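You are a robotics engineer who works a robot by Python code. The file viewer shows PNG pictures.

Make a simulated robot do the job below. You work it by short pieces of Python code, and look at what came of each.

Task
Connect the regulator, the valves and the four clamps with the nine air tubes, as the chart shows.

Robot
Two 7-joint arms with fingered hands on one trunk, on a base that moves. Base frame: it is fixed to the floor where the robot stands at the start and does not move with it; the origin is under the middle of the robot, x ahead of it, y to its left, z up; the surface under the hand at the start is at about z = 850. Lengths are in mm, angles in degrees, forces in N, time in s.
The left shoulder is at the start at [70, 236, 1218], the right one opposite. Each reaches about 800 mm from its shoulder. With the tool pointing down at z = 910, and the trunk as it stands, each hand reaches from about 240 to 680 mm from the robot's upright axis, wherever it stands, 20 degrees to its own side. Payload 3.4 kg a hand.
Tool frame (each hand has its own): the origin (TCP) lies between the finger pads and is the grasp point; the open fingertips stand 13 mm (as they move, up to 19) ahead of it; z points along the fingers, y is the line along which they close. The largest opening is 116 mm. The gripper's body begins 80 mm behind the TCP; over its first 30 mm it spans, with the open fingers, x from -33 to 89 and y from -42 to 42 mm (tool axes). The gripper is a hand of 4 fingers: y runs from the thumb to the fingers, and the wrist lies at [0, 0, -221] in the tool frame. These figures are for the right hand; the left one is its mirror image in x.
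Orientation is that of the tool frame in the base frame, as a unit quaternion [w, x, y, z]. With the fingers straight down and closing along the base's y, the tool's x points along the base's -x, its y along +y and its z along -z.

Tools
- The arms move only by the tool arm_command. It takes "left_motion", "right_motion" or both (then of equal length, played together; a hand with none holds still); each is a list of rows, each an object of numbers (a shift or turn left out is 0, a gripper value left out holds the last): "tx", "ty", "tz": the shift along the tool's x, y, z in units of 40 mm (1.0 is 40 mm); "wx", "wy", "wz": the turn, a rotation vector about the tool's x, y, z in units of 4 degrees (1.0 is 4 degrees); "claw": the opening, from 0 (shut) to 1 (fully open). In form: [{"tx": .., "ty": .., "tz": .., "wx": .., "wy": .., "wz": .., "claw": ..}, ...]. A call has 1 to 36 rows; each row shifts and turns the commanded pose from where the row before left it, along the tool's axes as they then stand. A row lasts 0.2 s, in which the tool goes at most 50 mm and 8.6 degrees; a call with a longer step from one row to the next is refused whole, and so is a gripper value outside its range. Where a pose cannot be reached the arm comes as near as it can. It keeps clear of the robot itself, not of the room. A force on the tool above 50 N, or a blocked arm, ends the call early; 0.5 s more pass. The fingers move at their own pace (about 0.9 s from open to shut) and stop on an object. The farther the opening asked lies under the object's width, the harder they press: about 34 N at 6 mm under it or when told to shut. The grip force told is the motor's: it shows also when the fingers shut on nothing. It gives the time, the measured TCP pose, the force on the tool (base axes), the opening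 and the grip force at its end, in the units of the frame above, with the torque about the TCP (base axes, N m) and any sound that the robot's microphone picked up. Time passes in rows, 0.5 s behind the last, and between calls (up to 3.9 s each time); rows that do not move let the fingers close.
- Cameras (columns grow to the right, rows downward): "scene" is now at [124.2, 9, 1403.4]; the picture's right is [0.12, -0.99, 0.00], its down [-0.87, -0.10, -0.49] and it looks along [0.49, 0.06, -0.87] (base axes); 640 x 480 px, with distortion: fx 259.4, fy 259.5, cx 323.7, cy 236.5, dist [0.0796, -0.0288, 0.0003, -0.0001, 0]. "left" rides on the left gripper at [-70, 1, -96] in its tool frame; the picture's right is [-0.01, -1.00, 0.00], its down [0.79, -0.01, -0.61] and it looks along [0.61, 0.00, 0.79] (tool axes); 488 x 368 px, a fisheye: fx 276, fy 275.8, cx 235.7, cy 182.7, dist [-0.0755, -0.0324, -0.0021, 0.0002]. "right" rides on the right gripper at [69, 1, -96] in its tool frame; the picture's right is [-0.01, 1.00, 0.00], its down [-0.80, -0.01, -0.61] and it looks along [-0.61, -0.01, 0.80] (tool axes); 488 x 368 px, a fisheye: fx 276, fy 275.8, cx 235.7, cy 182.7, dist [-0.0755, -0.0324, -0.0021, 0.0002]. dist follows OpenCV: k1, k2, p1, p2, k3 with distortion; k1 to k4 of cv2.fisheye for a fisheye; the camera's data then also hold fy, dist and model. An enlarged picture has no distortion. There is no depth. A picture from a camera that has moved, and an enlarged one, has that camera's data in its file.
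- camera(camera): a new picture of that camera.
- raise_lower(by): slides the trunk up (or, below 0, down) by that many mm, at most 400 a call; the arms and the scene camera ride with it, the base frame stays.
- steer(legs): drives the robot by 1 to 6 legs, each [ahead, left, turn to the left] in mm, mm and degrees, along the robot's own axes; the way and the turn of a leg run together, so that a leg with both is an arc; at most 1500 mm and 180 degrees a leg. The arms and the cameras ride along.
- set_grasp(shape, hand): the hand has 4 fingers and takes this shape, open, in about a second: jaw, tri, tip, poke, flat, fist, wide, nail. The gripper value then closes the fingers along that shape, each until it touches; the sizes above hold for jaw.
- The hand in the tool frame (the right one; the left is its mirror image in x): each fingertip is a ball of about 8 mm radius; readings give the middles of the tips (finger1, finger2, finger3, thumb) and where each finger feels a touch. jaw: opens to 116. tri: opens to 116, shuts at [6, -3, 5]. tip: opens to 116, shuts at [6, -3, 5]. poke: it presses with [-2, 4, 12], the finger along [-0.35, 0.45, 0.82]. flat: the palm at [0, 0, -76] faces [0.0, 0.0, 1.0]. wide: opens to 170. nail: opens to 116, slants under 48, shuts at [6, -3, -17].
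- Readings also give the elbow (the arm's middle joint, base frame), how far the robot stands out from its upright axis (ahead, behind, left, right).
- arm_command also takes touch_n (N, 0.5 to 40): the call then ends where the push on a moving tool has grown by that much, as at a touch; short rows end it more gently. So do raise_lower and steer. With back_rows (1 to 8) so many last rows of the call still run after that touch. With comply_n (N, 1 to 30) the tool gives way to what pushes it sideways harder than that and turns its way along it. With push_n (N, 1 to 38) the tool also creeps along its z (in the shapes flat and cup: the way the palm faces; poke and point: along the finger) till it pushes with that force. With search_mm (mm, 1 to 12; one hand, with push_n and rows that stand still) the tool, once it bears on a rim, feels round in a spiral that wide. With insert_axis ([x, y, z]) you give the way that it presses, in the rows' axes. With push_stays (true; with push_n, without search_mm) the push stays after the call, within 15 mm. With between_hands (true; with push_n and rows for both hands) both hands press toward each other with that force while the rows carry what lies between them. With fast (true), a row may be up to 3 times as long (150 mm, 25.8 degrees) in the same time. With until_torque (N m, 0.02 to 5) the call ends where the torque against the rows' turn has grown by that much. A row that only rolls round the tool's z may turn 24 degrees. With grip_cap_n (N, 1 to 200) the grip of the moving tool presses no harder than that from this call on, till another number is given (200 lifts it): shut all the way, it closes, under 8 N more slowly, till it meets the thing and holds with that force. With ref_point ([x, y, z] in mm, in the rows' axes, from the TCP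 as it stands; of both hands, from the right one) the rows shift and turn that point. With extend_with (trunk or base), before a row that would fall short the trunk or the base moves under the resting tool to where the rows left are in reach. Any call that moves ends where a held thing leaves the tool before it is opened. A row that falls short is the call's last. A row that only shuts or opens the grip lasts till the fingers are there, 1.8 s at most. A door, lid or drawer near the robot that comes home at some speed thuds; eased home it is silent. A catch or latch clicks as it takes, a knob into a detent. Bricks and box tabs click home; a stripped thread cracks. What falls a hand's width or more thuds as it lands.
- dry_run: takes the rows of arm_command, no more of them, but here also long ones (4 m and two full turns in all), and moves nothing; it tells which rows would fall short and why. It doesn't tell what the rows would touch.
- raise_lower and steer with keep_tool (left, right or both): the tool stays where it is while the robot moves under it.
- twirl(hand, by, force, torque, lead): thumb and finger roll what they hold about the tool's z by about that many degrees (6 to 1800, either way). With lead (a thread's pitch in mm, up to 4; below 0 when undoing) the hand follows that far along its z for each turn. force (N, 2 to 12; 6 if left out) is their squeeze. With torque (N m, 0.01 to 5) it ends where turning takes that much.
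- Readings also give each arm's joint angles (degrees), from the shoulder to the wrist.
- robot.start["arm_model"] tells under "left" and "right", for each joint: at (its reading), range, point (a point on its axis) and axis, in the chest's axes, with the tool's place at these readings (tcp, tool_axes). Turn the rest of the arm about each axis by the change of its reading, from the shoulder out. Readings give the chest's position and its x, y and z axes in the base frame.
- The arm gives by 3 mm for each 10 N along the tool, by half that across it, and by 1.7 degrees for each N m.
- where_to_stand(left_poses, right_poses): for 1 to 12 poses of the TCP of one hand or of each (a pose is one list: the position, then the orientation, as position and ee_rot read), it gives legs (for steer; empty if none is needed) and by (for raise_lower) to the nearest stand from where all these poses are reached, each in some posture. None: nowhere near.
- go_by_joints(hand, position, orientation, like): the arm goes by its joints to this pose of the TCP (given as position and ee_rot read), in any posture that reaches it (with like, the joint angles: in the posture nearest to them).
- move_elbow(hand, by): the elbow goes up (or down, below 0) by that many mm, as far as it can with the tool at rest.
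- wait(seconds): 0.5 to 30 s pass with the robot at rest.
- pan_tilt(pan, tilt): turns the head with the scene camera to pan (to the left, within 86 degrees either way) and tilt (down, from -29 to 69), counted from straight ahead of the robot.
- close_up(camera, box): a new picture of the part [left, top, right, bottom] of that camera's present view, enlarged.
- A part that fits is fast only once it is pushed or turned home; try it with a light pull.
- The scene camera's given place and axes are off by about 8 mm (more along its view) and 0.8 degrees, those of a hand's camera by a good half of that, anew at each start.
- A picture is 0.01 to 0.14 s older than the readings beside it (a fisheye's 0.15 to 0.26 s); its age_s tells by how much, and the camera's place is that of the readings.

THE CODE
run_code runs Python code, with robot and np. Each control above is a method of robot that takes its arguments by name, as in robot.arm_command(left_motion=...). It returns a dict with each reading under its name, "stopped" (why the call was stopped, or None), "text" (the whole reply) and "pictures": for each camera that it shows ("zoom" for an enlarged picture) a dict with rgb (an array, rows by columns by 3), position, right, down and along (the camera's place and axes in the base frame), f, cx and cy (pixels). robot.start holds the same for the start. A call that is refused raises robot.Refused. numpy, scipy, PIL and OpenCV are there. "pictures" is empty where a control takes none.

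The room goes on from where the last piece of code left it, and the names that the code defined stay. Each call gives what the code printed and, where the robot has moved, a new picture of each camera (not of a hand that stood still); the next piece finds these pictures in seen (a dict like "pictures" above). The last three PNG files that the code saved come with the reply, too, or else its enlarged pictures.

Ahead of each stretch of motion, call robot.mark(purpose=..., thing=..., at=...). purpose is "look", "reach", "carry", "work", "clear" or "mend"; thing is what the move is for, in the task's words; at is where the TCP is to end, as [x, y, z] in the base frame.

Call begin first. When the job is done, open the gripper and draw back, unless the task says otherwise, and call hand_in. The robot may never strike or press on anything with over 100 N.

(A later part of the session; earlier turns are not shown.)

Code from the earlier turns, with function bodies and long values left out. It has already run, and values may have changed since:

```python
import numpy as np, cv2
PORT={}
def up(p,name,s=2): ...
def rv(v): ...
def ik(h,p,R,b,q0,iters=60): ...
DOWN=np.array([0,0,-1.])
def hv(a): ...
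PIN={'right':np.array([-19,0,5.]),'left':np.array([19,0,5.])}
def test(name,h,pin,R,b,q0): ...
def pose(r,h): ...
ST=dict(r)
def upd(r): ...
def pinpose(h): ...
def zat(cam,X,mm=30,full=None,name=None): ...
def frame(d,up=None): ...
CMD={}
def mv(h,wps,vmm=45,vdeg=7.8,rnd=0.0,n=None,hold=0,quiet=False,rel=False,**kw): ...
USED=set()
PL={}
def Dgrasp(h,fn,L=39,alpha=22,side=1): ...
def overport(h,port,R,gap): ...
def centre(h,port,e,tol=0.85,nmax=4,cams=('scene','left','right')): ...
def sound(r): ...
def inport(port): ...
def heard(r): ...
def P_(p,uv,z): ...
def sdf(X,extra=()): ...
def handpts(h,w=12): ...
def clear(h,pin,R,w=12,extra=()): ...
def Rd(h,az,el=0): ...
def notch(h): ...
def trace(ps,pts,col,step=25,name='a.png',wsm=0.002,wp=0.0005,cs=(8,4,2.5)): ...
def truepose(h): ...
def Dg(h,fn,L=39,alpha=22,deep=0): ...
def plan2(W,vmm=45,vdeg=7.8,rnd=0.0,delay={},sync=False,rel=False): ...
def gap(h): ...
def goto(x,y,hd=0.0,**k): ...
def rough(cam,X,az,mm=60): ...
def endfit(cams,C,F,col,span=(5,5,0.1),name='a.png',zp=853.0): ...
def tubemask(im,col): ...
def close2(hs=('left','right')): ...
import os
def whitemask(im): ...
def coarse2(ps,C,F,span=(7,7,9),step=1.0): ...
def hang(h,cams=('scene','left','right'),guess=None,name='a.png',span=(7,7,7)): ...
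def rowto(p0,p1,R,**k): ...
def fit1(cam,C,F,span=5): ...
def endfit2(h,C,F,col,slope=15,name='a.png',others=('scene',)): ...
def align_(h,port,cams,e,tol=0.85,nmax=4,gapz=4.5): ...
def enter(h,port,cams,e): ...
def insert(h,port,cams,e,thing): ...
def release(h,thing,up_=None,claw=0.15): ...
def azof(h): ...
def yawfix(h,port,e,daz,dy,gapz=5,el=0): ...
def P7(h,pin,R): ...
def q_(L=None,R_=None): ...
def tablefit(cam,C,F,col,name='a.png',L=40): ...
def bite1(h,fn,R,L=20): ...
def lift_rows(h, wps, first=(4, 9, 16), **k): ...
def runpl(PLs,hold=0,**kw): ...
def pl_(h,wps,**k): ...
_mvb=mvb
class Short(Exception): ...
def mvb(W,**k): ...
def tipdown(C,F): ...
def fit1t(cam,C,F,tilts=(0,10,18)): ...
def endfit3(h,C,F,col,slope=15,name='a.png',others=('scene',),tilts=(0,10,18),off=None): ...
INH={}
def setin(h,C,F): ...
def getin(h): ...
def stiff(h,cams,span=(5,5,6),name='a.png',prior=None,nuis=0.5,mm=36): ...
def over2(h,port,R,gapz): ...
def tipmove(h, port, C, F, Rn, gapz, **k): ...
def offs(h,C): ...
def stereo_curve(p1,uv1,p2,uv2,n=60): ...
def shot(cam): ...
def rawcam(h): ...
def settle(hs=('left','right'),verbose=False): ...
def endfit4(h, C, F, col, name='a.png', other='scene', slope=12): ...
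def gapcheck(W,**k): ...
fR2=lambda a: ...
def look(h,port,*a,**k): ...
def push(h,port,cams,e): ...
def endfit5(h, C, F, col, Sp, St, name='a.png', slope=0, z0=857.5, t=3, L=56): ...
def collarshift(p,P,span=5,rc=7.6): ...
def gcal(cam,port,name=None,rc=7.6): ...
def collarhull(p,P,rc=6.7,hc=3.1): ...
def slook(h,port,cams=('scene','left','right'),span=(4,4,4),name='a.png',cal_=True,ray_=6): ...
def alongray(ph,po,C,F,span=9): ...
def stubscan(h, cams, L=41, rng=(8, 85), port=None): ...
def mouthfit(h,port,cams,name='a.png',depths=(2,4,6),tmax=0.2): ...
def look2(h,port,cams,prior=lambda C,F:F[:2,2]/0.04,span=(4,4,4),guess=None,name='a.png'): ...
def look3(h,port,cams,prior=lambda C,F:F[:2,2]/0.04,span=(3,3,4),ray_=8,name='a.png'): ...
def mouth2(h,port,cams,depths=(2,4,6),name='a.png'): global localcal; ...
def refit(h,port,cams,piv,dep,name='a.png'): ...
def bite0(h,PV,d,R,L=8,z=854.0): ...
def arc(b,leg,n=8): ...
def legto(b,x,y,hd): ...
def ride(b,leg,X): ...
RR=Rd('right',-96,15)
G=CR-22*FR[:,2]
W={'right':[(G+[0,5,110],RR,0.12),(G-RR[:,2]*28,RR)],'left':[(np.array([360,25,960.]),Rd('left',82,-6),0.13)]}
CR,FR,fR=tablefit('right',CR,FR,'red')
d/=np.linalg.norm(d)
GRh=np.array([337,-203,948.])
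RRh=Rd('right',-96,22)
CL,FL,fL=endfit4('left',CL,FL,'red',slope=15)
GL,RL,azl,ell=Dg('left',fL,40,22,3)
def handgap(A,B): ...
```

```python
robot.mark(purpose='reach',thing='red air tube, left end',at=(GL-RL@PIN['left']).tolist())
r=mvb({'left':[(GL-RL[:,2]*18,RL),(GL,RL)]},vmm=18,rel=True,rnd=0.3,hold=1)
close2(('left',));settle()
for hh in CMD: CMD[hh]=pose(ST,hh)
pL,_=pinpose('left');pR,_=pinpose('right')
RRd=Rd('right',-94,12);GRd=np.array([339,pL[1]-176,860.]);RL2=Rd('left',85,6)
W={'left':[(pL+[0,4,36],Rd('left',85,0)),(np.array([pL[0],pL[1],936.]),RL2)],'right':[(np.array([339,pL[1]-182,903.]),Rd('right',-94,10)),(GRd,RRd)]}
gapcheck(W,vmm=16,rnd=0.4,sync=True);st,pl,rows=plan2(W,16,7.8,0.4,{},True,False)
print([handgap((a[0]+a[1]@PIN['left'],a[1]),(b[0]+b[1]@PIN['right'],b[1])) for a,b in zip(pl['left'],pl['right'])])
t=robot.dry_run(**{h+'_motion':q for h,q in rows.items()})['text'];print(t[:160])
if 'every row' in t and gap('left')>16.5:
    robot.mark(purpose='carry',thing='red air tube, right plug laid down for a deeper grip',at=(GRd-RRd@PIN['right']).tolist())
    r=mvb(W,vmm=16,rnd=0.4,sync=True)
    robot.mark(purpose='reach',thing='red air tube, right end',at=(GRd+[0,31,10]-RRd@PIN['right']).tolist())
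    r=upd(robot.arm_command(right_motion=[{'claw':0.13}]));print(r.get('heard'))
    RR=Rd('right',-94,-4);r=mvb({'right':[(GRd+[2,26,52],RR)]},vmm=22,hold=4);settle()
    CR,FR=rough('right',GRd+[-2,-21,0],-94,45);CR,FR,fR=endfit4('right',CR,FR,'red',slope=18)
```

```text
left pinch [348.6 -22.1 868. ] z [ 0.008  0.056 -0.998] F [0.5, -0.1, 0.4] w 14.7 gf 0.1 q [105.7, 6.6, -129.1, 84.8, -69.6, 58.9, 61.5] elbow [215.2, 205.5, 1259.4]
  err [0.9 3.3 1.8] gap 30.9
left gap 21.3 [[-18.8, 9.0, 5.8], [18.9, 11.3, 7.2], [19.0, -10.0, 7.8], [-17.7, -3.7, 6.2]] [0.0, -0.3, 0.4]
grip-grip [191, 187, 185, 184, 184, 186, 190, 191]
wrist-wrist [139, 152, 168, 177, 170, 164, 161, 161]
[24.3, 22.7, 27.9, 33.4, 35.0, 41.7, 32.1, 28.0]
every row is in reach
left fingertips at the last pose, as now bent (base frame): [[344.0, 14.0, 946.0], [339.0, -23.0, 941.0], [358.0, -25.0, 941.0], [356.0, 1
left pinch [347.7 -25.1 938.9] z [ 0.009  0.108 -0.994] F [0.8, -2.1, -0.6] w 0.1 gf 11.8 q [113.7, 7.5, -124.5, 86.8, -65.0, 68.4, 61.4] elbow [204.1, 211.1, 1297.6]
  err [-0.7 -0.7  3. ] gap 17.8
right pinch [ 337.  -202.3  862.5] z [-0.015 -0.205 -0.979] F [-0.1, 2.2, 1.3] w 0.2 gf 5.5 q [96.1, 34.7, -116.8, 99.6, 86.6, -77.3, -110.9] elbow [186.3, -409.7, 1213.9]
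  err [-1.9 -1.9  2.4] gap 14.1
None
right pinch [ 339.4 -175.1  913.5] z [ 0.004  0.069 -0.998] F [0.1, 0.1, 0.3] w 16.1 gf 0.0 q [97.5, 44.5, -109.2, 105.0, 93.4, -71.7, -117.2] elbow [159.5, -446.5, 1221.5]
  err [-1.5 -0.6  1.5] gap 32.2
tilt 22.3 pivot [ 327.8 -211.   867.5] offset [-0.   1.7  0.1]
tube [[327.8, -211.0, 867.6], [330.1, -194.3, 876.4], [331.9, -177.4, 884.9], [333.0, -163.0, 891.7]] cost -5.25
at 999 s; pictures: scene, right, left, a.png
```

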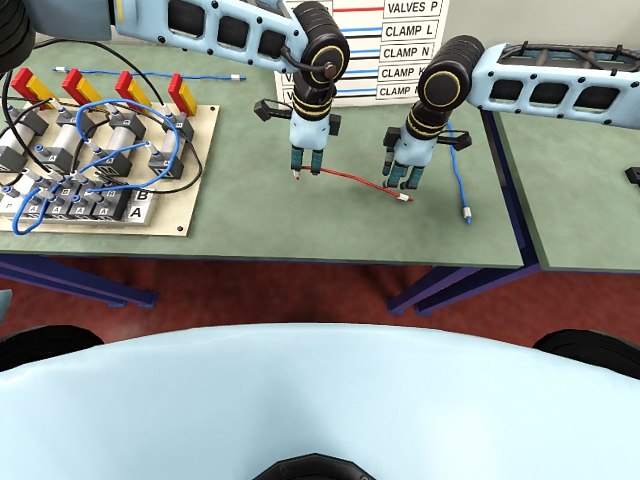

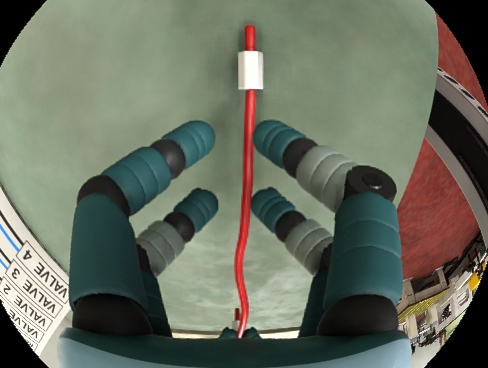

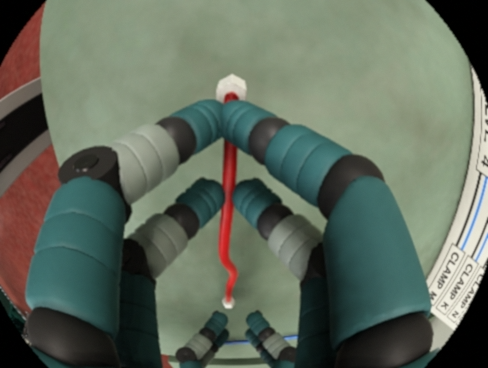

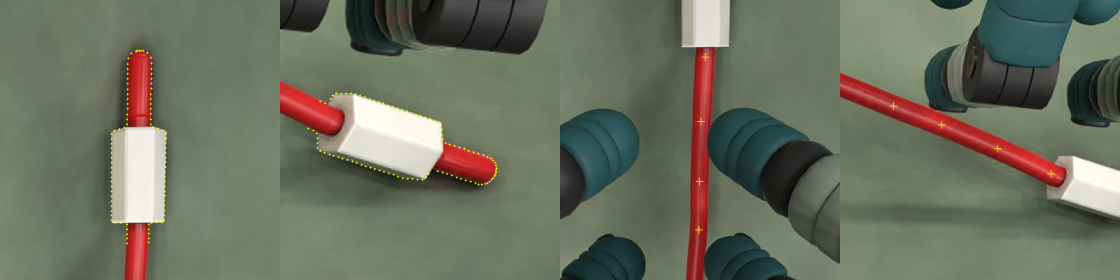

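```python
CR,FR=rough('right',(327,-225),-97,45);CR,FR,fR=endfit4('right',CR,FR,'red',slope=24)
GR,RR,azr,elr=Dg('right',fR,40,24,3);print(GR,azr,elr,handgap(pinpose('left'),(GR,RR)))
```

```text
tilt 22.3 pivot [ 327.8 -211.   867.5] offset [0.  1.7 0.1]
tube [[327.7, -211.0, 867.6], [330.1, -194.3, 876.4], [331.9, -177.5, 884.9], [332.9, -163.1, 891.9]] cost -5.27
[ 332.02625878 -175.50316352  882.81143166] -96.90091558640009 -3.046355822048433 32.5
at 999 s; pictures: a.png
```

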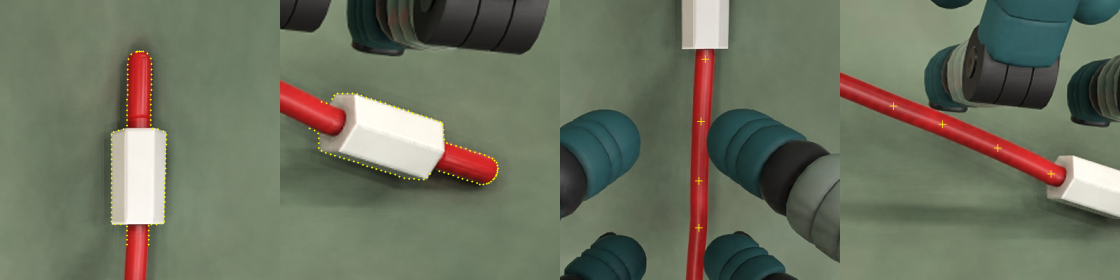

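```python
r=mvb({'right':[(GR,RR)]},vmm=14,rel=True,hold=1)
close2(('right',));settle()
for hh in CMD: CMD[hh]=pose(ST,hh)
pR,_=pinpose('right');pL,_=pinpose('left')
RL=Rd('left',66,-10);RRw=Rd('right',243,-12)
PL['left']=(np.array([-21.,2,13]),frame(DOWN));GL=overport('left','R',RL,11);GRw=GL+hv(245)*148+[0,0,20];print(GL,GRw,handgap((GL,RL),(GRw,RRw)),clear('left',GL-[0,0,33],RL,0,extra=('R',)),clear('right',GRw-[0,0,33],RRw,0))
INH['right']=(np.array([35.,0,17.5]),frame(np.array([1,0,0.16])))
for b in ((-240,600,0,1215.),(-200,620,0,1215.)):
    test('R','left',GL,RL,b,ST['left_joint angles']);q=test('wait','right',GRw,RRw,b,ST['right_joint angles'])
    for az in (225,212):
        for el in (-35,-55,-77):
            R=Rd('right',az,el);G=over2('right','P',R,10);q,err,P_=ik('right',G-R@PIN['right'],R,b,q)
        print(az,round(err,3),q.round().astype(int),P_[3].round(),P_[5].round(),np.round(clear('right',G-[0,0,28],R,0,extra=('P',)),1))
```

```text
right pinch [ 331.5 -177.3  881.1] z [ 0.006  0.051 -0.999] F [0.9, -0.8, 0.0] w 16.1 gf 0.0 q [93.5, 44.0, -111.2, 105.1, 88.7, -68.5, -112.8] elbow [161.7, -444.7, 1212.0]
  err [-0.4 -1.8 -1.7] gap 32.2
right gap 11.2 [[18.3, 6.6, 7.4], [-19.4, 5.8, 5.3], [-18.8, -5.4, 5.8], [19.0, -3.8, 5.9]] [0.2, -0.3, -0.1]
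[275.3653794  631.21260763 990.87390935] [ 212.81787666  497.07905515 1010.87390935] 67.0 (np.float64(5.043373698502068), np.float64(87.71450960665902)) (np.float64(45.08981077061294), np.float64(116.5858554978139))
R              e=0.001 [ 107   18 -116   75  -59   71   24] elbow [  87.  896. 1282.] wrist [ 295.  683. 1215.]
wait           e=0.000 [ 104   49 -102  115   97  -73  -88] elbow [  23.  175. 1257.] wrist [ 179.  436. 1232.]
225 0.0 [ 53  53 -80 117 -11 -20 -14] [ -19.  163. 1106.] [ 131.  423. 1053.] [ 9.9 56.5]
212 0.0 [  69   47 -101  122  -21  -46    7] [  19.  182. 1138.] [  99.  463. 1053.] [18.1 56.5]
R              e=0.000 [ 110   19 -116   86  -60   67   32] elbow [ 122.  921. 1294.] wrist [ 295.  683. 1215.]
wait           e=0.000 [ 106   57 -103  125   96  -73  -86] elbow [  34.  169. 1255.] wrist [ 179.  436. 1232.]
225 0.0 [ 52  61 -83 127 -21 -22  -5] [  -5.  159. 1120.] [ 131.  423. 1053.] [ 9.9 56.5]
212 0.0 [  67   54 -103  131  -26  -48    7] [  33.  178. 1139.] [  99.  463. 1053.] [18.1 56.5]
at 1002 s; pictures: scene, right
```

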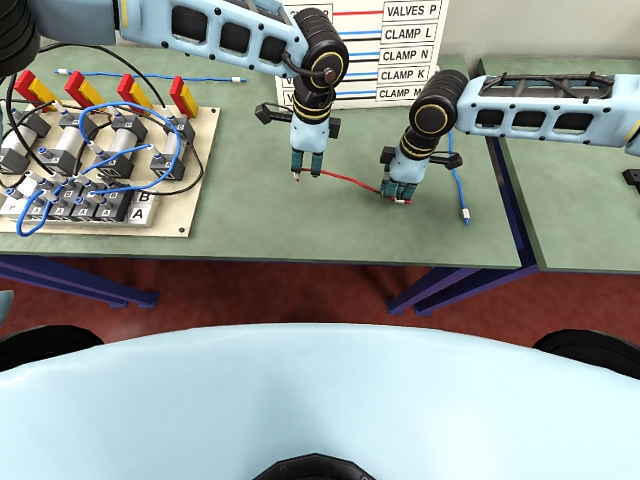

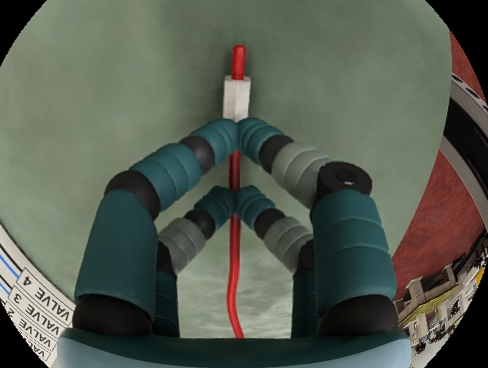

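```python
robot.mark(purpose='mend',thing='red air tube, right end',at=(pose(ST,'right')[0]+[0,0,-10]).tolist())
RR=Rd('right',-96,-4);r=mvb({'right':[(pR+[0,4,24],RR,0.13)]},vmm=14,hold=4);settle()
CR,FR=rough('right',(327,-226),-96,45);CR,FR,fR=endfit4('right',CR,FR,'red',slope=24)
GR,RR,azr,elr=Dg('right',fR,40,24,3);print(GR,azr,elr,handgap(pinpose('left'),(GR,RR)))
```

```text
right pinch [ 332.3 -173.4  905.1] z [ 0.007  0.07  -0.997] F [0.1, 0.3, -0.4] w 15.1 gf 0.0 q [95.3, 45.2, -109.2, 106.7, 90.6, -70.4, -113.2] elbow [159.4, -447.7, 1218.3]
  err [ 0.  -1.4 -0.7] gap 31.6
tilt 0.5 pivot [ 328.5 -205.4  856. ] offset [0.6 1.1 0.1]
tube [[328.6, -205.6, 856.3], [330.5, -190.1, 867.2], [332.3, -174.3, 877.5], [333.8, -160.6, 885.7]] cost -4.04
[ 332.55671077 -172.07667584  875.62418573] -96.69939841145425 -9.896251580118737 43.8
at 1004 s; pictures: scene, right, a.png
```

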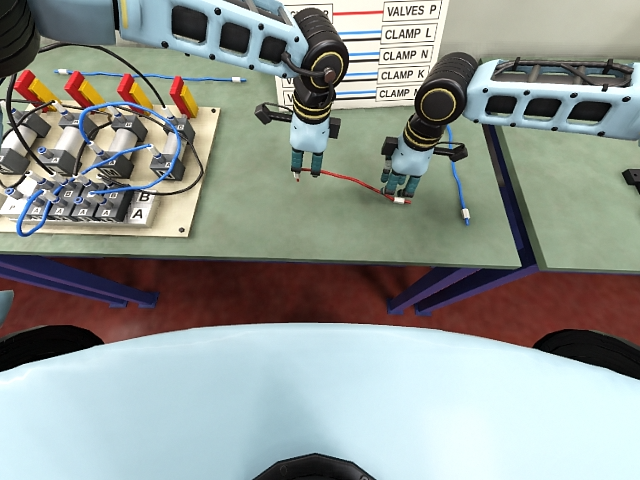

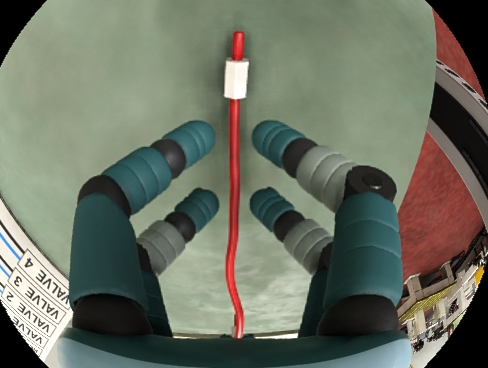

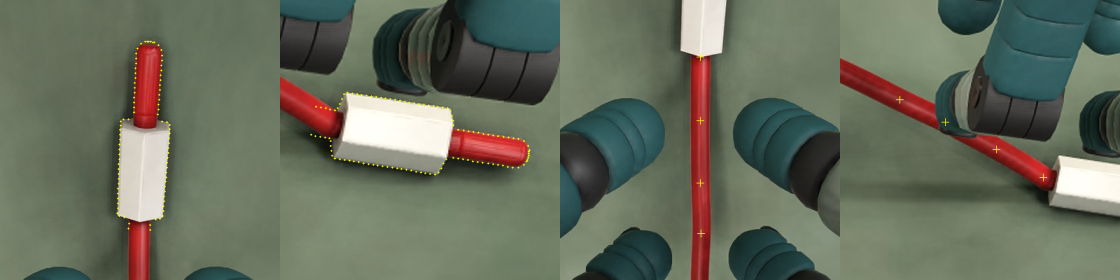

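```python
GR,RR,azr,elr=Dg('right',fR,40,28,3)
r=mvb({'right':[(GR,RR)]},vmm=14,rel=True,hold=1)
close2(('right',));settle()
for hh in CMD: CMD[hh]=pose(ST,hh)
pR,_=pinpose('right');pL,_=pinpose('left')
if gap('right')>16.5:
    robot.mark(purpose='carry',thing='red air tube to the regulator and valve port P',at=(GL-RL@PIN['left']).tolist())
    GL1=np.array([375,40,1150.]);GR1=GL1+hv(246)*146
    W={'left':[(pL+[2,6,25],Rd('left',83,0)),(np.array([360,5,1040.]),Rd('left',76,-5)),(GL1,Rd('left',68,-6))],'right':[(pR+[0,5,40],RR),(np.array([360,5,1030.])+hv(256)*146,Rd('right',255,-6)),(GR1,Rd('right',245,-8))]}
    gapcheck(W,vmm=30,rnd=0.4,sync=True);st,pl,rows=plan2(W,30,7.8,0.4,{},True,False)
    print([handgap((a[0]+a[1]@PIN['left'],a[1]),(b[0]+b[1]@PIN['right'],b[1])) for a,b in zip(pl['left'],pl['right'])])
    t=robot.dry_run(**{h+'_motion':q for h,q in rows.items()})['text'];print(t[:160])
```

```text
right pinch [ 332.8 -172.9  875.3] z [ 0.014  0.098 -0.995] F [-0.8, -0.6, 0.8] w 15.1 gf 0.0 q [91.4, 45.3, -110.1, 105.4, 87.7, -65.9, -113.5] elbow [160.2, -450.3, 1206.0]
  err [ 0.3 -0.6 -0.2] gap 31.6
right gap 20.0 [[18.7, 9.2, 6.8], [-18.9, 10.0, 5.7], [-19.7, -10.0, 6.2], [19.0, -4.2, 6.1]] [0.2, 0.6, 1.1]
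grip-grip [159, 158, 156, 154, 153, 152, 151, 149, 147, 146, 146, 146]
wrist-wrist [205, 218, 223, 227, 231, 233, 234, 235, 236, 238, 239, 239]
[40.7, 45.5, 46.2, 46.4, 47.0, 47.3, 46.4, 45.5, 45.1, 45.1, 45.5, 45.7]
every row is in reach
left fingertips at the last pose, as now bent (base frame): [[383.0, 79.0, 1150.0], [367.0, 45.0, 1153.0], [383.0, 38.0, 1153.0], [392.0,
at 1007 s; pictures: scene, right
```

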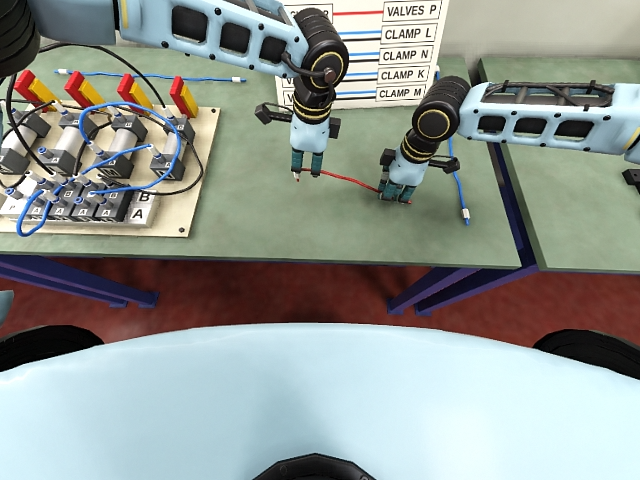

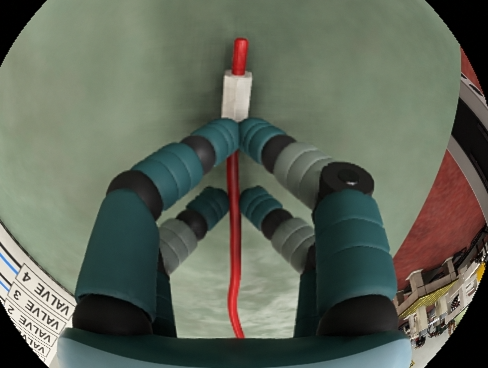

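```python
GL1=np.array([375,40,1125.]);GR1=GL1+hv(246)*157
W={'left':[(pL+[2,6,25],Rd('left',83,0)),(np.array([360,10,1030.]),Rd('left',76,-6)),(GL1,Rd('left',67,-10))],'right':[(pR+[0,4,42],RR),(np.array([360,10,1020.])+hv(256)*157,Rd('right',255,-8)),(GR1,Rd('right',246,-10))]}
gapcheck(W,vmm=30,rnd=0.4,sync=True);r=mvb(W,vmm=30,rnd=0.4,sync=True)
r=goto(-170,575)
RL=Rd('left',67,-10);RRw=Rd('right',246,-10);GL=overport('left','R',RL,13);GRw=GL+hv(246)*157+[0,0,6]
W={'left':[(GL+[0,0,45],RL),(GL,RL)],'right':[(GRw+[0,0,45],RRw),(GRw,RRw)]};gapcheck(W,vmm=30,rnd=0.4,sync=True)
r=mvb(W,vmm=30,rnd=0.4,sync=True,hold=3)
g=stubscan('left',('scene','left'),rng=(5,45),port='R')
C,F,e=look('left','R',cams=('scene','left'),guess=g,span=(4,4,4));print('offs',offs('left',C).round(1))
up(zat('scene',[270,590,970],150),'b.png',1)
```

```text
grip-grip [160, 160, 160, 161, 162, 162, 160, 158, 157, 157, 157]
wrist-wrist [205, 221, 231, 241, 251, 257, 261, 265, 269, 272, 274]
left pinch [ 374.2   40.  1125.4] z [-0.064 -0.167 -0.984] F [-0.3, -0.3, -0.2] w 0.1 gf 12.1 q [121.2, 27.7, -109.7, 79.5, -53.3, 86.7, 24.4] elbow [168.5, 300.8, 1330.6]
  err [-0.9  0.   0.3] gap 17.8
right pinch [ 309.1 -105.6 1123.3] z [ 0.067  0.16  -0.985] F [-0.5, 0.6, 0.0] w 0.0 gf 11.8 q [115.9, 40.4, -93.3, 108.9, 112.6, -86.3, -86.7] elbow [150.2, -431.4, 1305.2]
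  err [-2.  -2.2 -1.7] gap 18.8
base (-165.2, 589.4, -1.1, 1206.3) gaps 17.8 18.8 None
grip-grip [158, 158, 158, 158, 157, 157, 157, 157]
wrist-wrist [276, 276, 276, 275, 274, 274, 274, 274]
left pinch [276.  628.9 993.1] z [-0.068 -0.162 -0.985] F [0.7, -0.2, 0.6] w 0.1 gf 12.4 q [114.5, 31.2, -117.4, 101.9, -63.5, 66.1, 37.9] elbow [143.9, 937.7, 1299.3]
  err [ 0.1 -2.1  0.2] gap 17.8
right pinch [ 214.5  485.3 1000.6] z [ 0.07   0.164 -0.984] F [-1.0, -0.1, 0.6] w 0.0 gf 12.1 q [105.8, 51.9, -102.6, 129.7, 95.8, -73.7, -80.2] elbow [80.8, 146.4, 1253.4]
  err [ 2.3 -2.2  1.7] gap 18.8
stub angle 14.0 score 1.16
plug [290.83 664.75 963.65] d [ 0.005  0.001 -1.   ] az 13.6 pts [97, 68] inl 0.97 nuis [[-0.1, 0.0], [0.1, 0.1]]
tip-port [ 1.69 -2.6   8.66] pivot in hand [-22.4   0.2  15.6] notch [-18.5   2.7   5.6]
offs [-3.2 -0.9]
at 1024 s; pictures: scene, right, left, a.png, b.png
```

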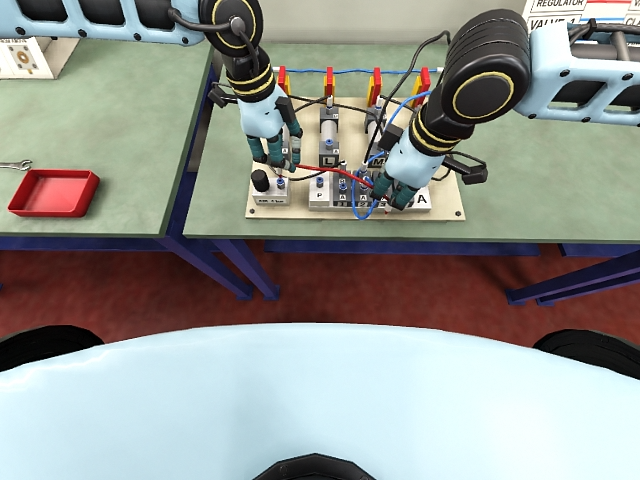

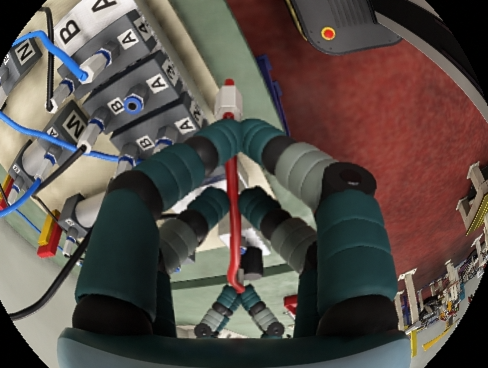

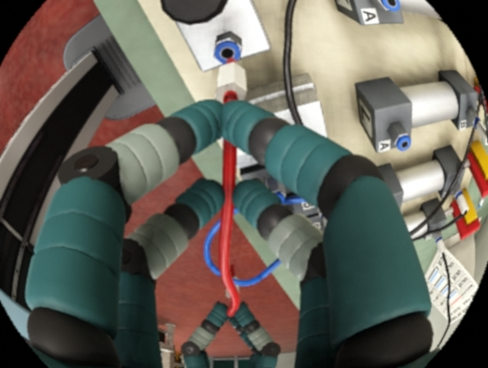

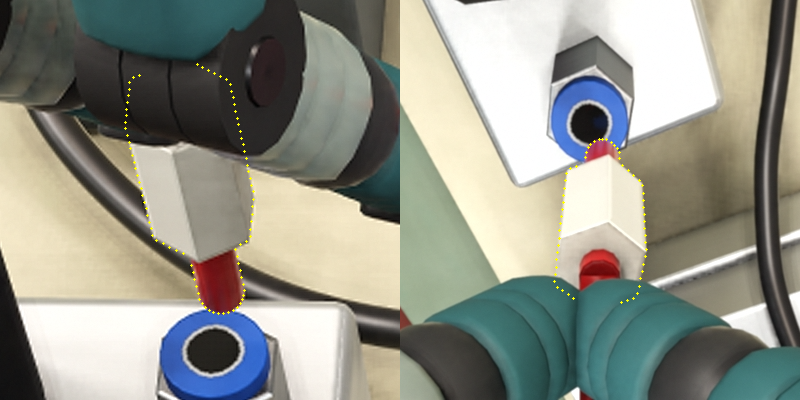

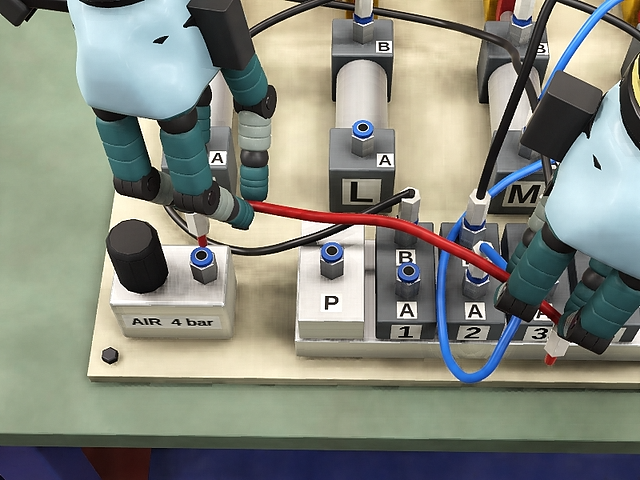

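```python
robot.mark(purpose='work',thing='red air tube plug into the regulator port',at=(pose(ST,'left')[0]-[0,0,e[2]+22]).tolist())
settle();dv=np.array([-e[0]*.9,-e[1]*.9,4.5-e[2]]);pL,RL=pinpose('left');pR,RR=pinpose('right')
mvb({'left':[(pL+dv,RL)],'right':[(pR+dv*[1,1,0]+[0.5,1,0],RR)]},rel=True,hold=2)
C,F,e=look('left','R',cams=('scene','left'),span=(3,3,4))
e=insert('left','R',('scene','left'),e,'red air tube plug into the regulator port');print(USED,gap('right'));os.remove('a.png')
```

```text
left pinch [275.9 631.7 987.3] z [-0.068 -0.162 -0.985] F [-0.9, -0.2, 0.5] w 0.1 gf 11.9 q [114.2, 31.5, -117.7, 102.3, -64.1, 65.6, 37.9] elbow [144.2, 935.5, 1293.7]
  err [2.1 1.1 0.1] gap 17.8
right pinch [210.4 489.2 998.6] z [ 0.07   0.164 -0.984] F [-1.2, -0.7, 0.7] w 0.0 gf 11.8 q [105.7, 51.2, -102.5, 129.9, 95.6, -73.6, -79.3] elbow [81.6, 149.7, 1254.7]
  err [-2.9 -0.2 -2. ] gap 18.8
plug [290.36 666.23 958.63] d [ 0.    -0.001 -1.   ] az -67.6 pts [92, 65] inl 0.99 nuis [[0.0, -0.0], [-0.0, -0.0]]
tip-port [ 1.09 -1.17  3.64] pivot in hand [-22.1  -1.3  16.6] notch [-18.5   2.7   5.6]
plug [288.46 667.97 958.8 ] d [ 0.    -0.001 -1.   ] az -66.1 pts [93, 66] inl 0.98 nuis [[-0.1, 0.0], [0.0, 0.0]]
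tip-port [-0.81  0.56  3.81] pivot in hand [-22.4   0.5  16.2] notch [-18.5   2.7   5.6]
plug [290.13 666.46 958.95] d [-0.002 -0.001 -1.   ] az -141.9 pts [95, 63] inl 0.98 nuis [[-0.1, 0.0], [0.1, 0.0]]
tip-port [ 0.81 -0.95  3.96] pivot in hand [-22.5   0.2  15.9] notch [-18.5   2.7   5.6]
plug [289.06 667.35 959.43] d [ 0.003 -0.001 -1.   ] az -21.2 pts [96, 64] inl 0.99 nuis [[-0.0, 0.0], [0.0, 0.0]]
tip-port [-0.13 -0.07  4.44] pivot in hand [-23.4  -1.1  15.2] notch [-18.5   2.7   5.6]
plug [289.6  668.02 951.91] d [-0.012 -0.024 -1.   ] az -116.5 pts [87, 65] inl 0.94 nuis [[-0.1, 0.0], [0.1, 0.1]]
tip-port [-0.02 -0.04 -3.07] pivot in hand [-22.8   0.8  14.1] notch [-18.5   2.7   5.6]
tilt 1.5 F [-0.7, -0.1, 0.3]
pushed 23.0 heard snap [1.0, -2.7, 13.8] [[-19.0, 9.2, 5.8], [19.7, 9.8, 6.5], [18.8, -8.0, 7.4], [-17.7, -0.7, 4.2]]
plug [288.21 667.51 938.75] d [ 0.07   0.034 -0.997] az 26.2 pts [55, 63] inl 0.95 nuis [[-0.0, 0.0], [0.0, -0.0]]
tip-port [  0.94   1.12 -16.15] pivot in hand [-20.6   1.2   9.5] notch [-18.4   4.2   5. ]
{'R', 'MA', '4B', '1B', 'KB', '2A', '4A', '3B', 'NA', 'LB', 'MB', 'NB', '2B'} 18.8
at 1048 s; pictures: scene, right, left, b.png, c.png
```

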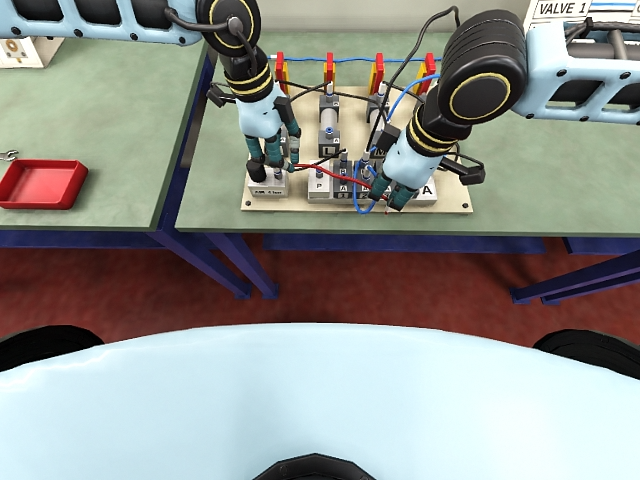

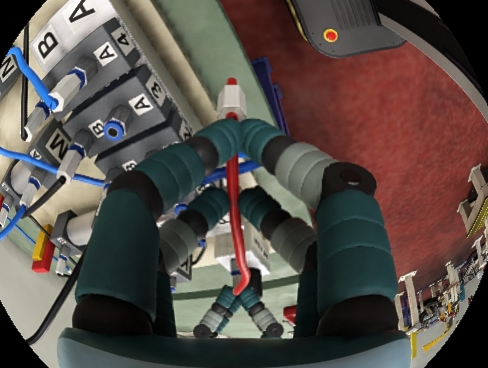

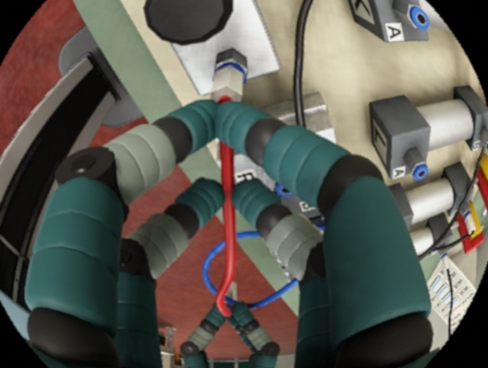

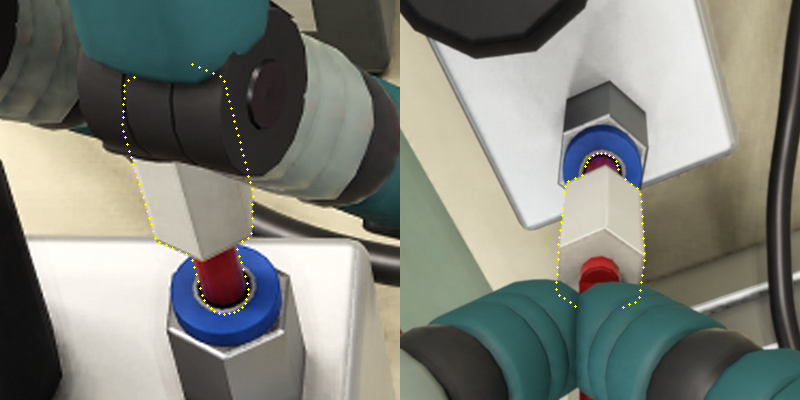

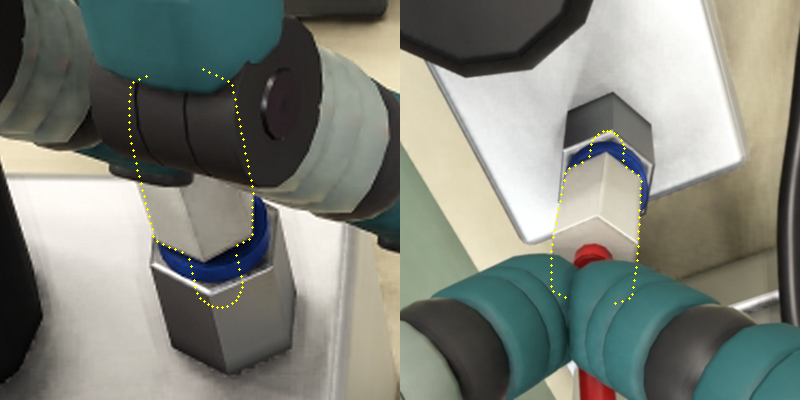

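```python
def align_(h,port,cams,e,tol=0.85,nmax=4,gapz=4.5):
    for i in range(nmax):
        n=np.linalg.norm(e[:2])
        if n<tol: break
        k=0.9 if n>2.5 else 0.6
        p,R=pinpose(h);mv(h,[(p-[e[0]*k,e[1]*k,e[2]-gapz if abs(e[2]-gapz)>2 else 0],R)],n=1,hold=2,rel=True,quiet=True)
        C,F,e=look(h,port,cams,span=(3,3,4))
    return e
settle()
for hh in CMD: CMD[hh]=pose(ST,hh)
pL,RL=pinpose('left');pR,RR=pinpose('right');RLo=Rd('left',108,-45);GLo=np.array([245,730,1070.])
robot.mark(purpose='clear',thing='red air tube at the regulator port',at=(GLo-RLo@PIN['left']).tolist())
upd(robot.arm_command(left_motion=[{'claw':0.13}]))
PL['right']=(np.array([21.5,1.5,14]),frame(DOWN));RR2=Rd('right',200,-10);GR=overport('right','P',RR2,12);print(GR,clear('right',GR-[0,0,33],RR2,0,extra=('P',)))
robot.mark(purpose='carry',thing='red air tube plug to valve port P',at=(GR-RR2@PIN['right']).tolist())
W={'left':[(pL+[0,2,55],RL),(np.array([262,700,1070.]),Rd('left',90,-30)),(GLo,RLo)],
   'right':[(np.array([228,500,1000.]),Rd('right',232,-10)),(np.array([265,522,1020.]),Rd('right',208,-10)),(np.array([305,565,1020.]),Rd('right',198,-10)),(GR+[0,0,14],RR2),(GR,RR2)]}
st,pl,rows=plan2(W,26,7.8,0.4,{'right':2},False,False);n=max(len(pl['left']),len(pl['right'])+2)
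g=lambda h,i:(lambda a:(a[0]+a[1]@PIN[h],a[1]))(pl[h][min(max(i,0),len(pl[h])-1)])
print([handgap(g('left',i),g('right',i-2)) for i in range(n)],[int(np.linalg.norm(g('right',i)[0]-PORT['R']-[0,0,27])) for i in range(n)])
t=robot.dry_run(**{h+'_motion':q for h,q in rows.items()})['text'];print(t[:160])
```

```text
[329.40612099 594.44297949 992.97472528] (np.float64(23.482195661477483), np.float64(89.8153255442054))
[63.3, 65.2, 75.2, 86.9, 103.9, 123.4, 132.6, 130.1, 122.2, 116.8, 111.9, 105.0, 103.0, 103.9] [191, 185, 179, 172, 166, 158, 144, 130, 117, 103, 95, 92, 92, 92]
every row is in reach
left fingertips at the last pose, as now bent (base frame): [[222.0, 755.0, 1042.0], [230.0, 730.0, 1069.0], [261.0, 740.0, 1069.0], [252.
at 1053 s; pictures: scene, left
```

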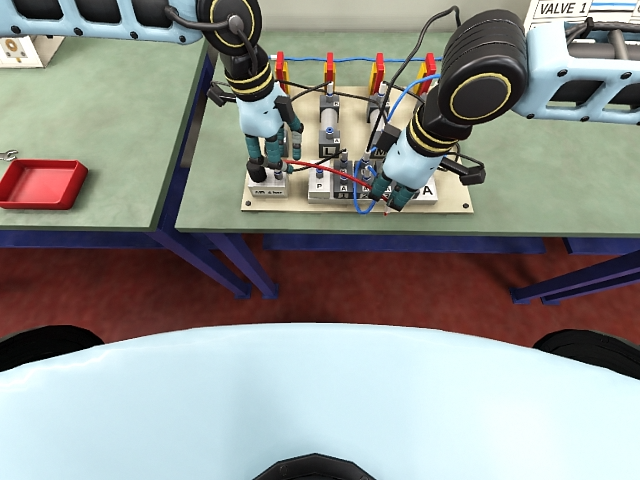

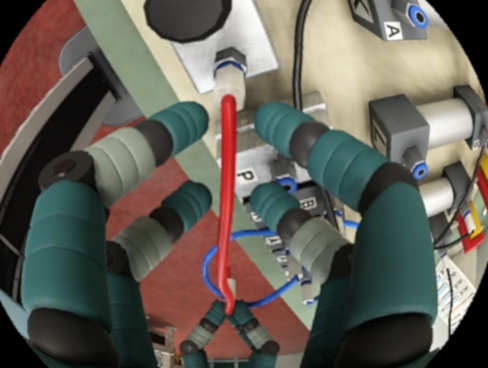

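```python
r=mvb(W,vmm=26,rnd=0.4,delay={'right':2},hold=3)
g=stubscan('right',('scene','left','right'),rng=(5,70),port='P')
C,F,e=look('right','P',guess=g,span=(4,4,4));print('offs',offs('right',C).round(1))
up(zat('scene',[330,610,970],130),'b.png',1)
```

```text
left pinch [ 246.7  732.  1066. ] z [ 0.215 -0.672 -0.708] F [0.2, -0.1, 0.0] w 16.6 gf 0.1 q [122.5, 86.8, -114.4, 130.7, -60.3, 55.8, 56.9] elbow [-42.3, 1091.2, 1188.9]
  err [ 1.5  2.  -3.9] gap 32.7
right pinch [328.1 595.2 990.2] z [ 0.159  0.051 -0.986] F [0.1, -0.1, -0.6] w 0.0 gf 11.6 q [107.2, 16.3, -102.1, 93.8, 97.8, -76.6, -35.2] elbow [159.4, 294.6, 1251.1]
  err [-1.3  0.8 -2.6] gap 18.8
stub angle 20.0 score 2.16
plug [295.6  579.12 959.88] d [-0.005  0.002 -1.   ] az 160.1 pts [127, 144, 92] inl 0.94 nuis [[-0.0, -0.0], [-0.1, -0.0], [-0.0, 0.1]]
tip-port [ 3.22 -3.34  4.86] pivot in hand [19.9 -3.  20.6] notch [19.1  3.1  5.4]
offs [-3.7  5.2]
at 1068 s; pictures: scene, right, left, a.png, b.png
```

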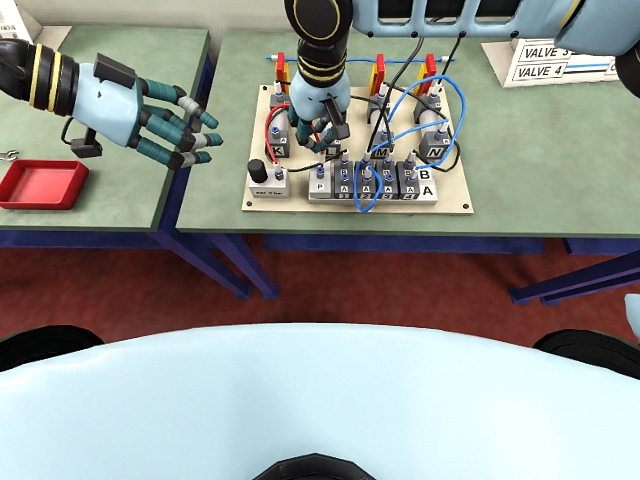

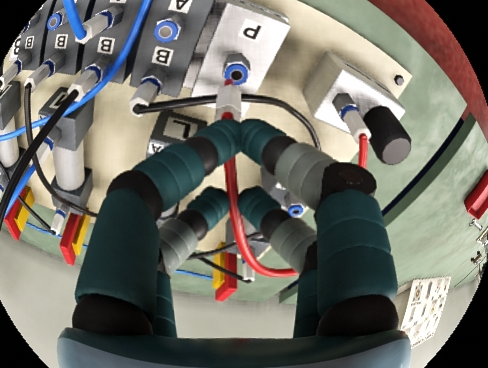

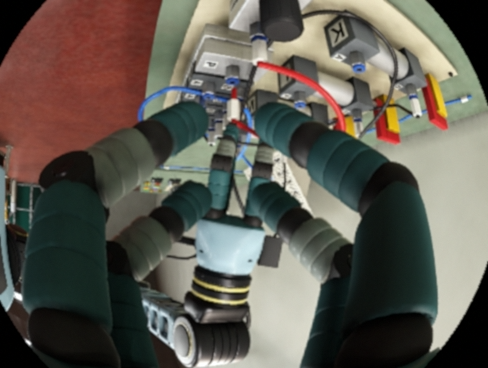

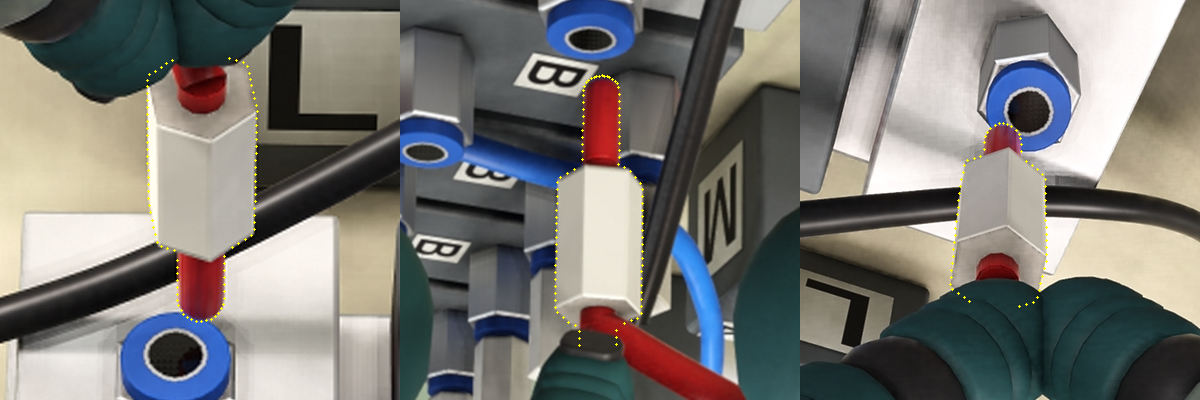

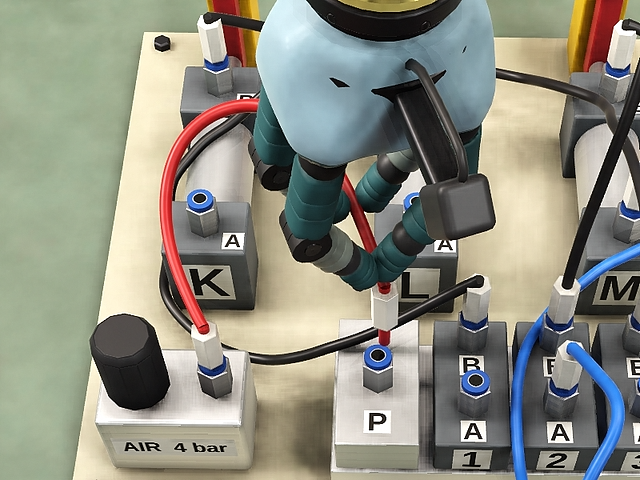

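```python
settle(('right',));CMD['right']=pose(ST,'right')
R2=Rd('right',212,-12);PL['right']=(np.array([20.5,2,19]),PL['right'][1]);G=overport('right','P',R2,9)
r=mvb({'right':[(G,R2)]},vmm=8,vdeg=5,hold=3,grip_cap_n=4)
g=stubscan('right',('scene','left','right'),rng=(5,60),port='P')
C,F,e=look('right','P',guess=g,span=(4,4,4));print('offs',offs('right',C).round(1))
```

```text
right pinch [323.7 600.1 994.2] z [ 0.181  0.112 -0.977] F [-0.1, 0.5, 0.9] w 0.0 gf 3.8 q [106.3, 19.3, -100.6, 97.3, 96.0, -74.3, -45.8] elbow [154.8, 280.3, 1243.2]
  err [-0.6 -0.1 -1.9] gap 18.8
stub angle 20.0 score 2.19
plug [295.59 579.87 961.97] d [ 0.002 -0.    -1.   ] az -15.9 pts [114, 149, 91] inl 0.94 nuis [[-0.0, -0.0], [-0.1, -0.0], [-0.0, 0.0]]
tip-port [ 3.41 -2.65  6.96] pivot in hand [20.  -2.3 20.5] notch [18.9  2.6  6.2]
offs [-4.3  3.2]
at 1078 s; pictures: scene, right, a.png
```

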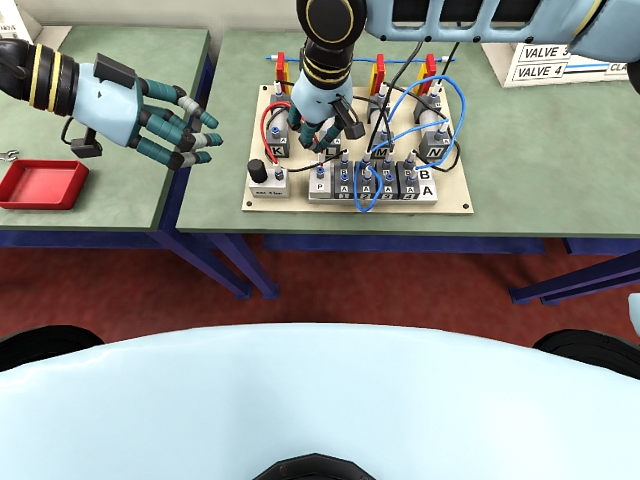

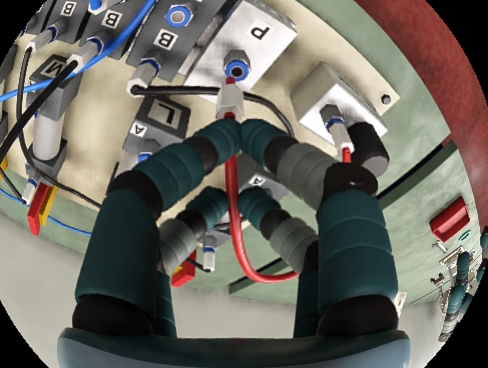

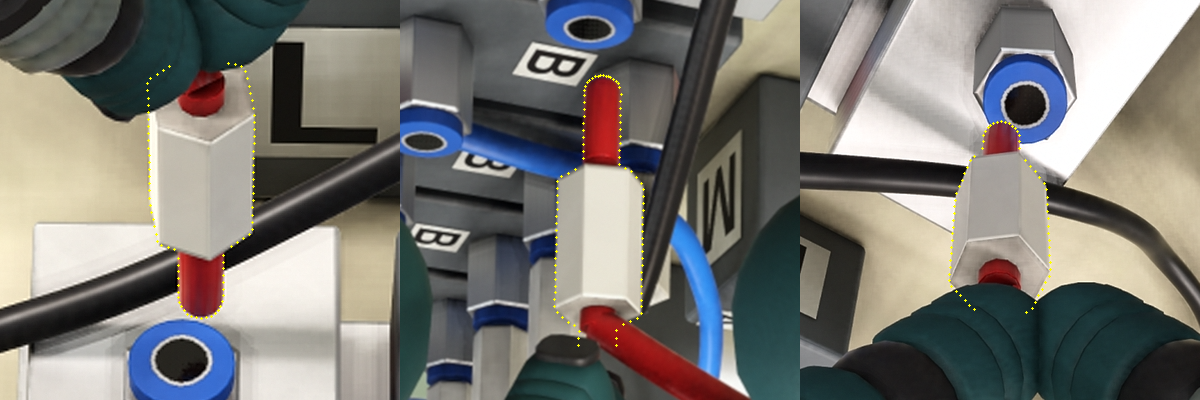

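```python
settle(('right',));CMD['right']=pose(ST,'right')
R2=Rd('right',237,-14);PL['right']=(np.array([20.5,1.5,18.5]),PL['right'][1]);G=overport('right','P',R2,8)
r=mvb({'right':[(G,R2)]},vmm=8,vdeg=6,hold=3)
g=stubscan('right',('scene','left','right'),rng=(5,60),port='P')
C,F,e=look('right','P',guess=g,span=(4,4,4));print('offs',offs('right',C).round(1))
```

```text
right pinch [311.9 612.4 994.6] z [ 0.13   0.209 -0.969] F [0.6, -0.2, 0.8] w 0.0 gf 3.6 q [103.7, 22.4, -98.1, 98.3, 98.0, -71.8, -72.9] elbow [155.2, 264.1, 1228.5]
  err [-1.2  0.5 -1.3] gap 18.8
stub angle 20.0 score 1.11
plug [295.27 583.08 959.57] d [ 0.002 -0.002 -1.   ] az -44.7 pts [122, 146, 68] inl 0.91 nuis [[-0.0, 0.1], [-0.1, 0.0], [-0.1, 0.1]]
tip-port [3.09 0.53 4.55] pivot in hand [21.1 -1.8 21.7] notch [18.9  2.6  6.2]
offs [-4.6  1. ]
at 1088 s; pictures: scene, right, a.png
```

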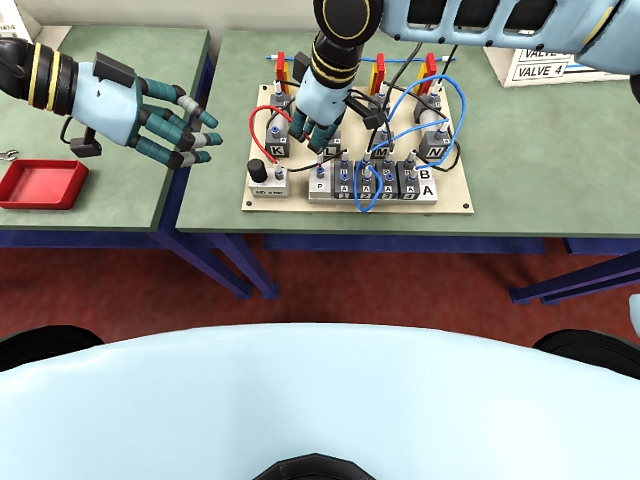

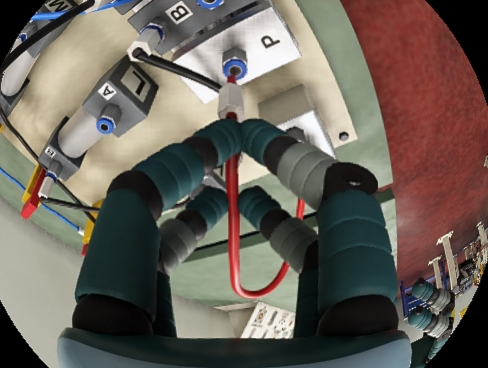

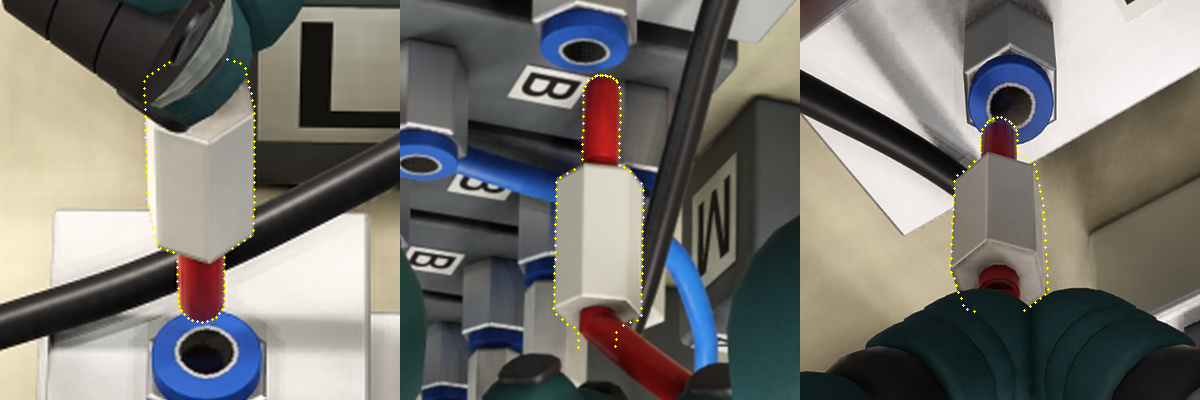

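```python
settle(('right',));CMD['right']=pose(ST,'right')
R2=Rd('right',237,-17)@rv([np.radians(-12),0,0]);PL['right']=(np.array([21.2,-1.2,20.5]),PL['right'][1]);G=overport('right','P',R2,5)
print(clear('right',G-[0,0,34],R2,0,extra=('P',)))
r=mvb({'right':[(G,R2)]},vmm=8,vdeg=5,hold=3)
C,F,e=look('right','P',span=(5,5,5));print('offs',offs('right',C).round(1))
robot.mark(purpose='work',thing='red air tube plug into valve port P',at=(pose(ST,'right')[0]-[0,0,e[2]+28]).tolist())
cams=('scene','left','right');e=align_('right','P',cams,e)
```

```text
(np.float64(15.48975769274661), np.float64(86.3079415303639))
right pinch [312. 609. 995.] z [-0.014  0.351 -0.936] F [-0.8, 0.1, 0.2] w 0.0 gf 4.0 q [97.7, 26.8, -93.7, 94.3, 106.2, -70.8, -84.2] elbow [150.3, 244.4, 1210.0]
  err [-0.4 -2.3 -1.7] gap 18.8
plug [293.13 582.74 958.44] d [-0.003  0.001 -1.   ] az 162.8 pts [121, 153, 102] inl 0.91 nuis [[0.0, 0.1], [-0.1, 0.0], [-0.1, 0.1]]
tip-port [0.83 0.26 3.42] pivot in hand [18.9 -0.5 22.3] notch [18.9  2.6  6.2]
offs [-2.4 -4.1]
plug [292.48 582.59 958.77] d [-0.003  0.001 -1.   ] az 163.0 pts [115, 151, 103] inl 0.9 nuis [[-0.1, 0.1], [-0.3, 0.0], [-0.3, 0.1]]
tip-port [0.17 0.11 3.76] pivot in hand [19.6 -0.9 21.2] notch [18.9  2.6  6.2]
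at 1097 s; pictures: scene, right, a.png
```

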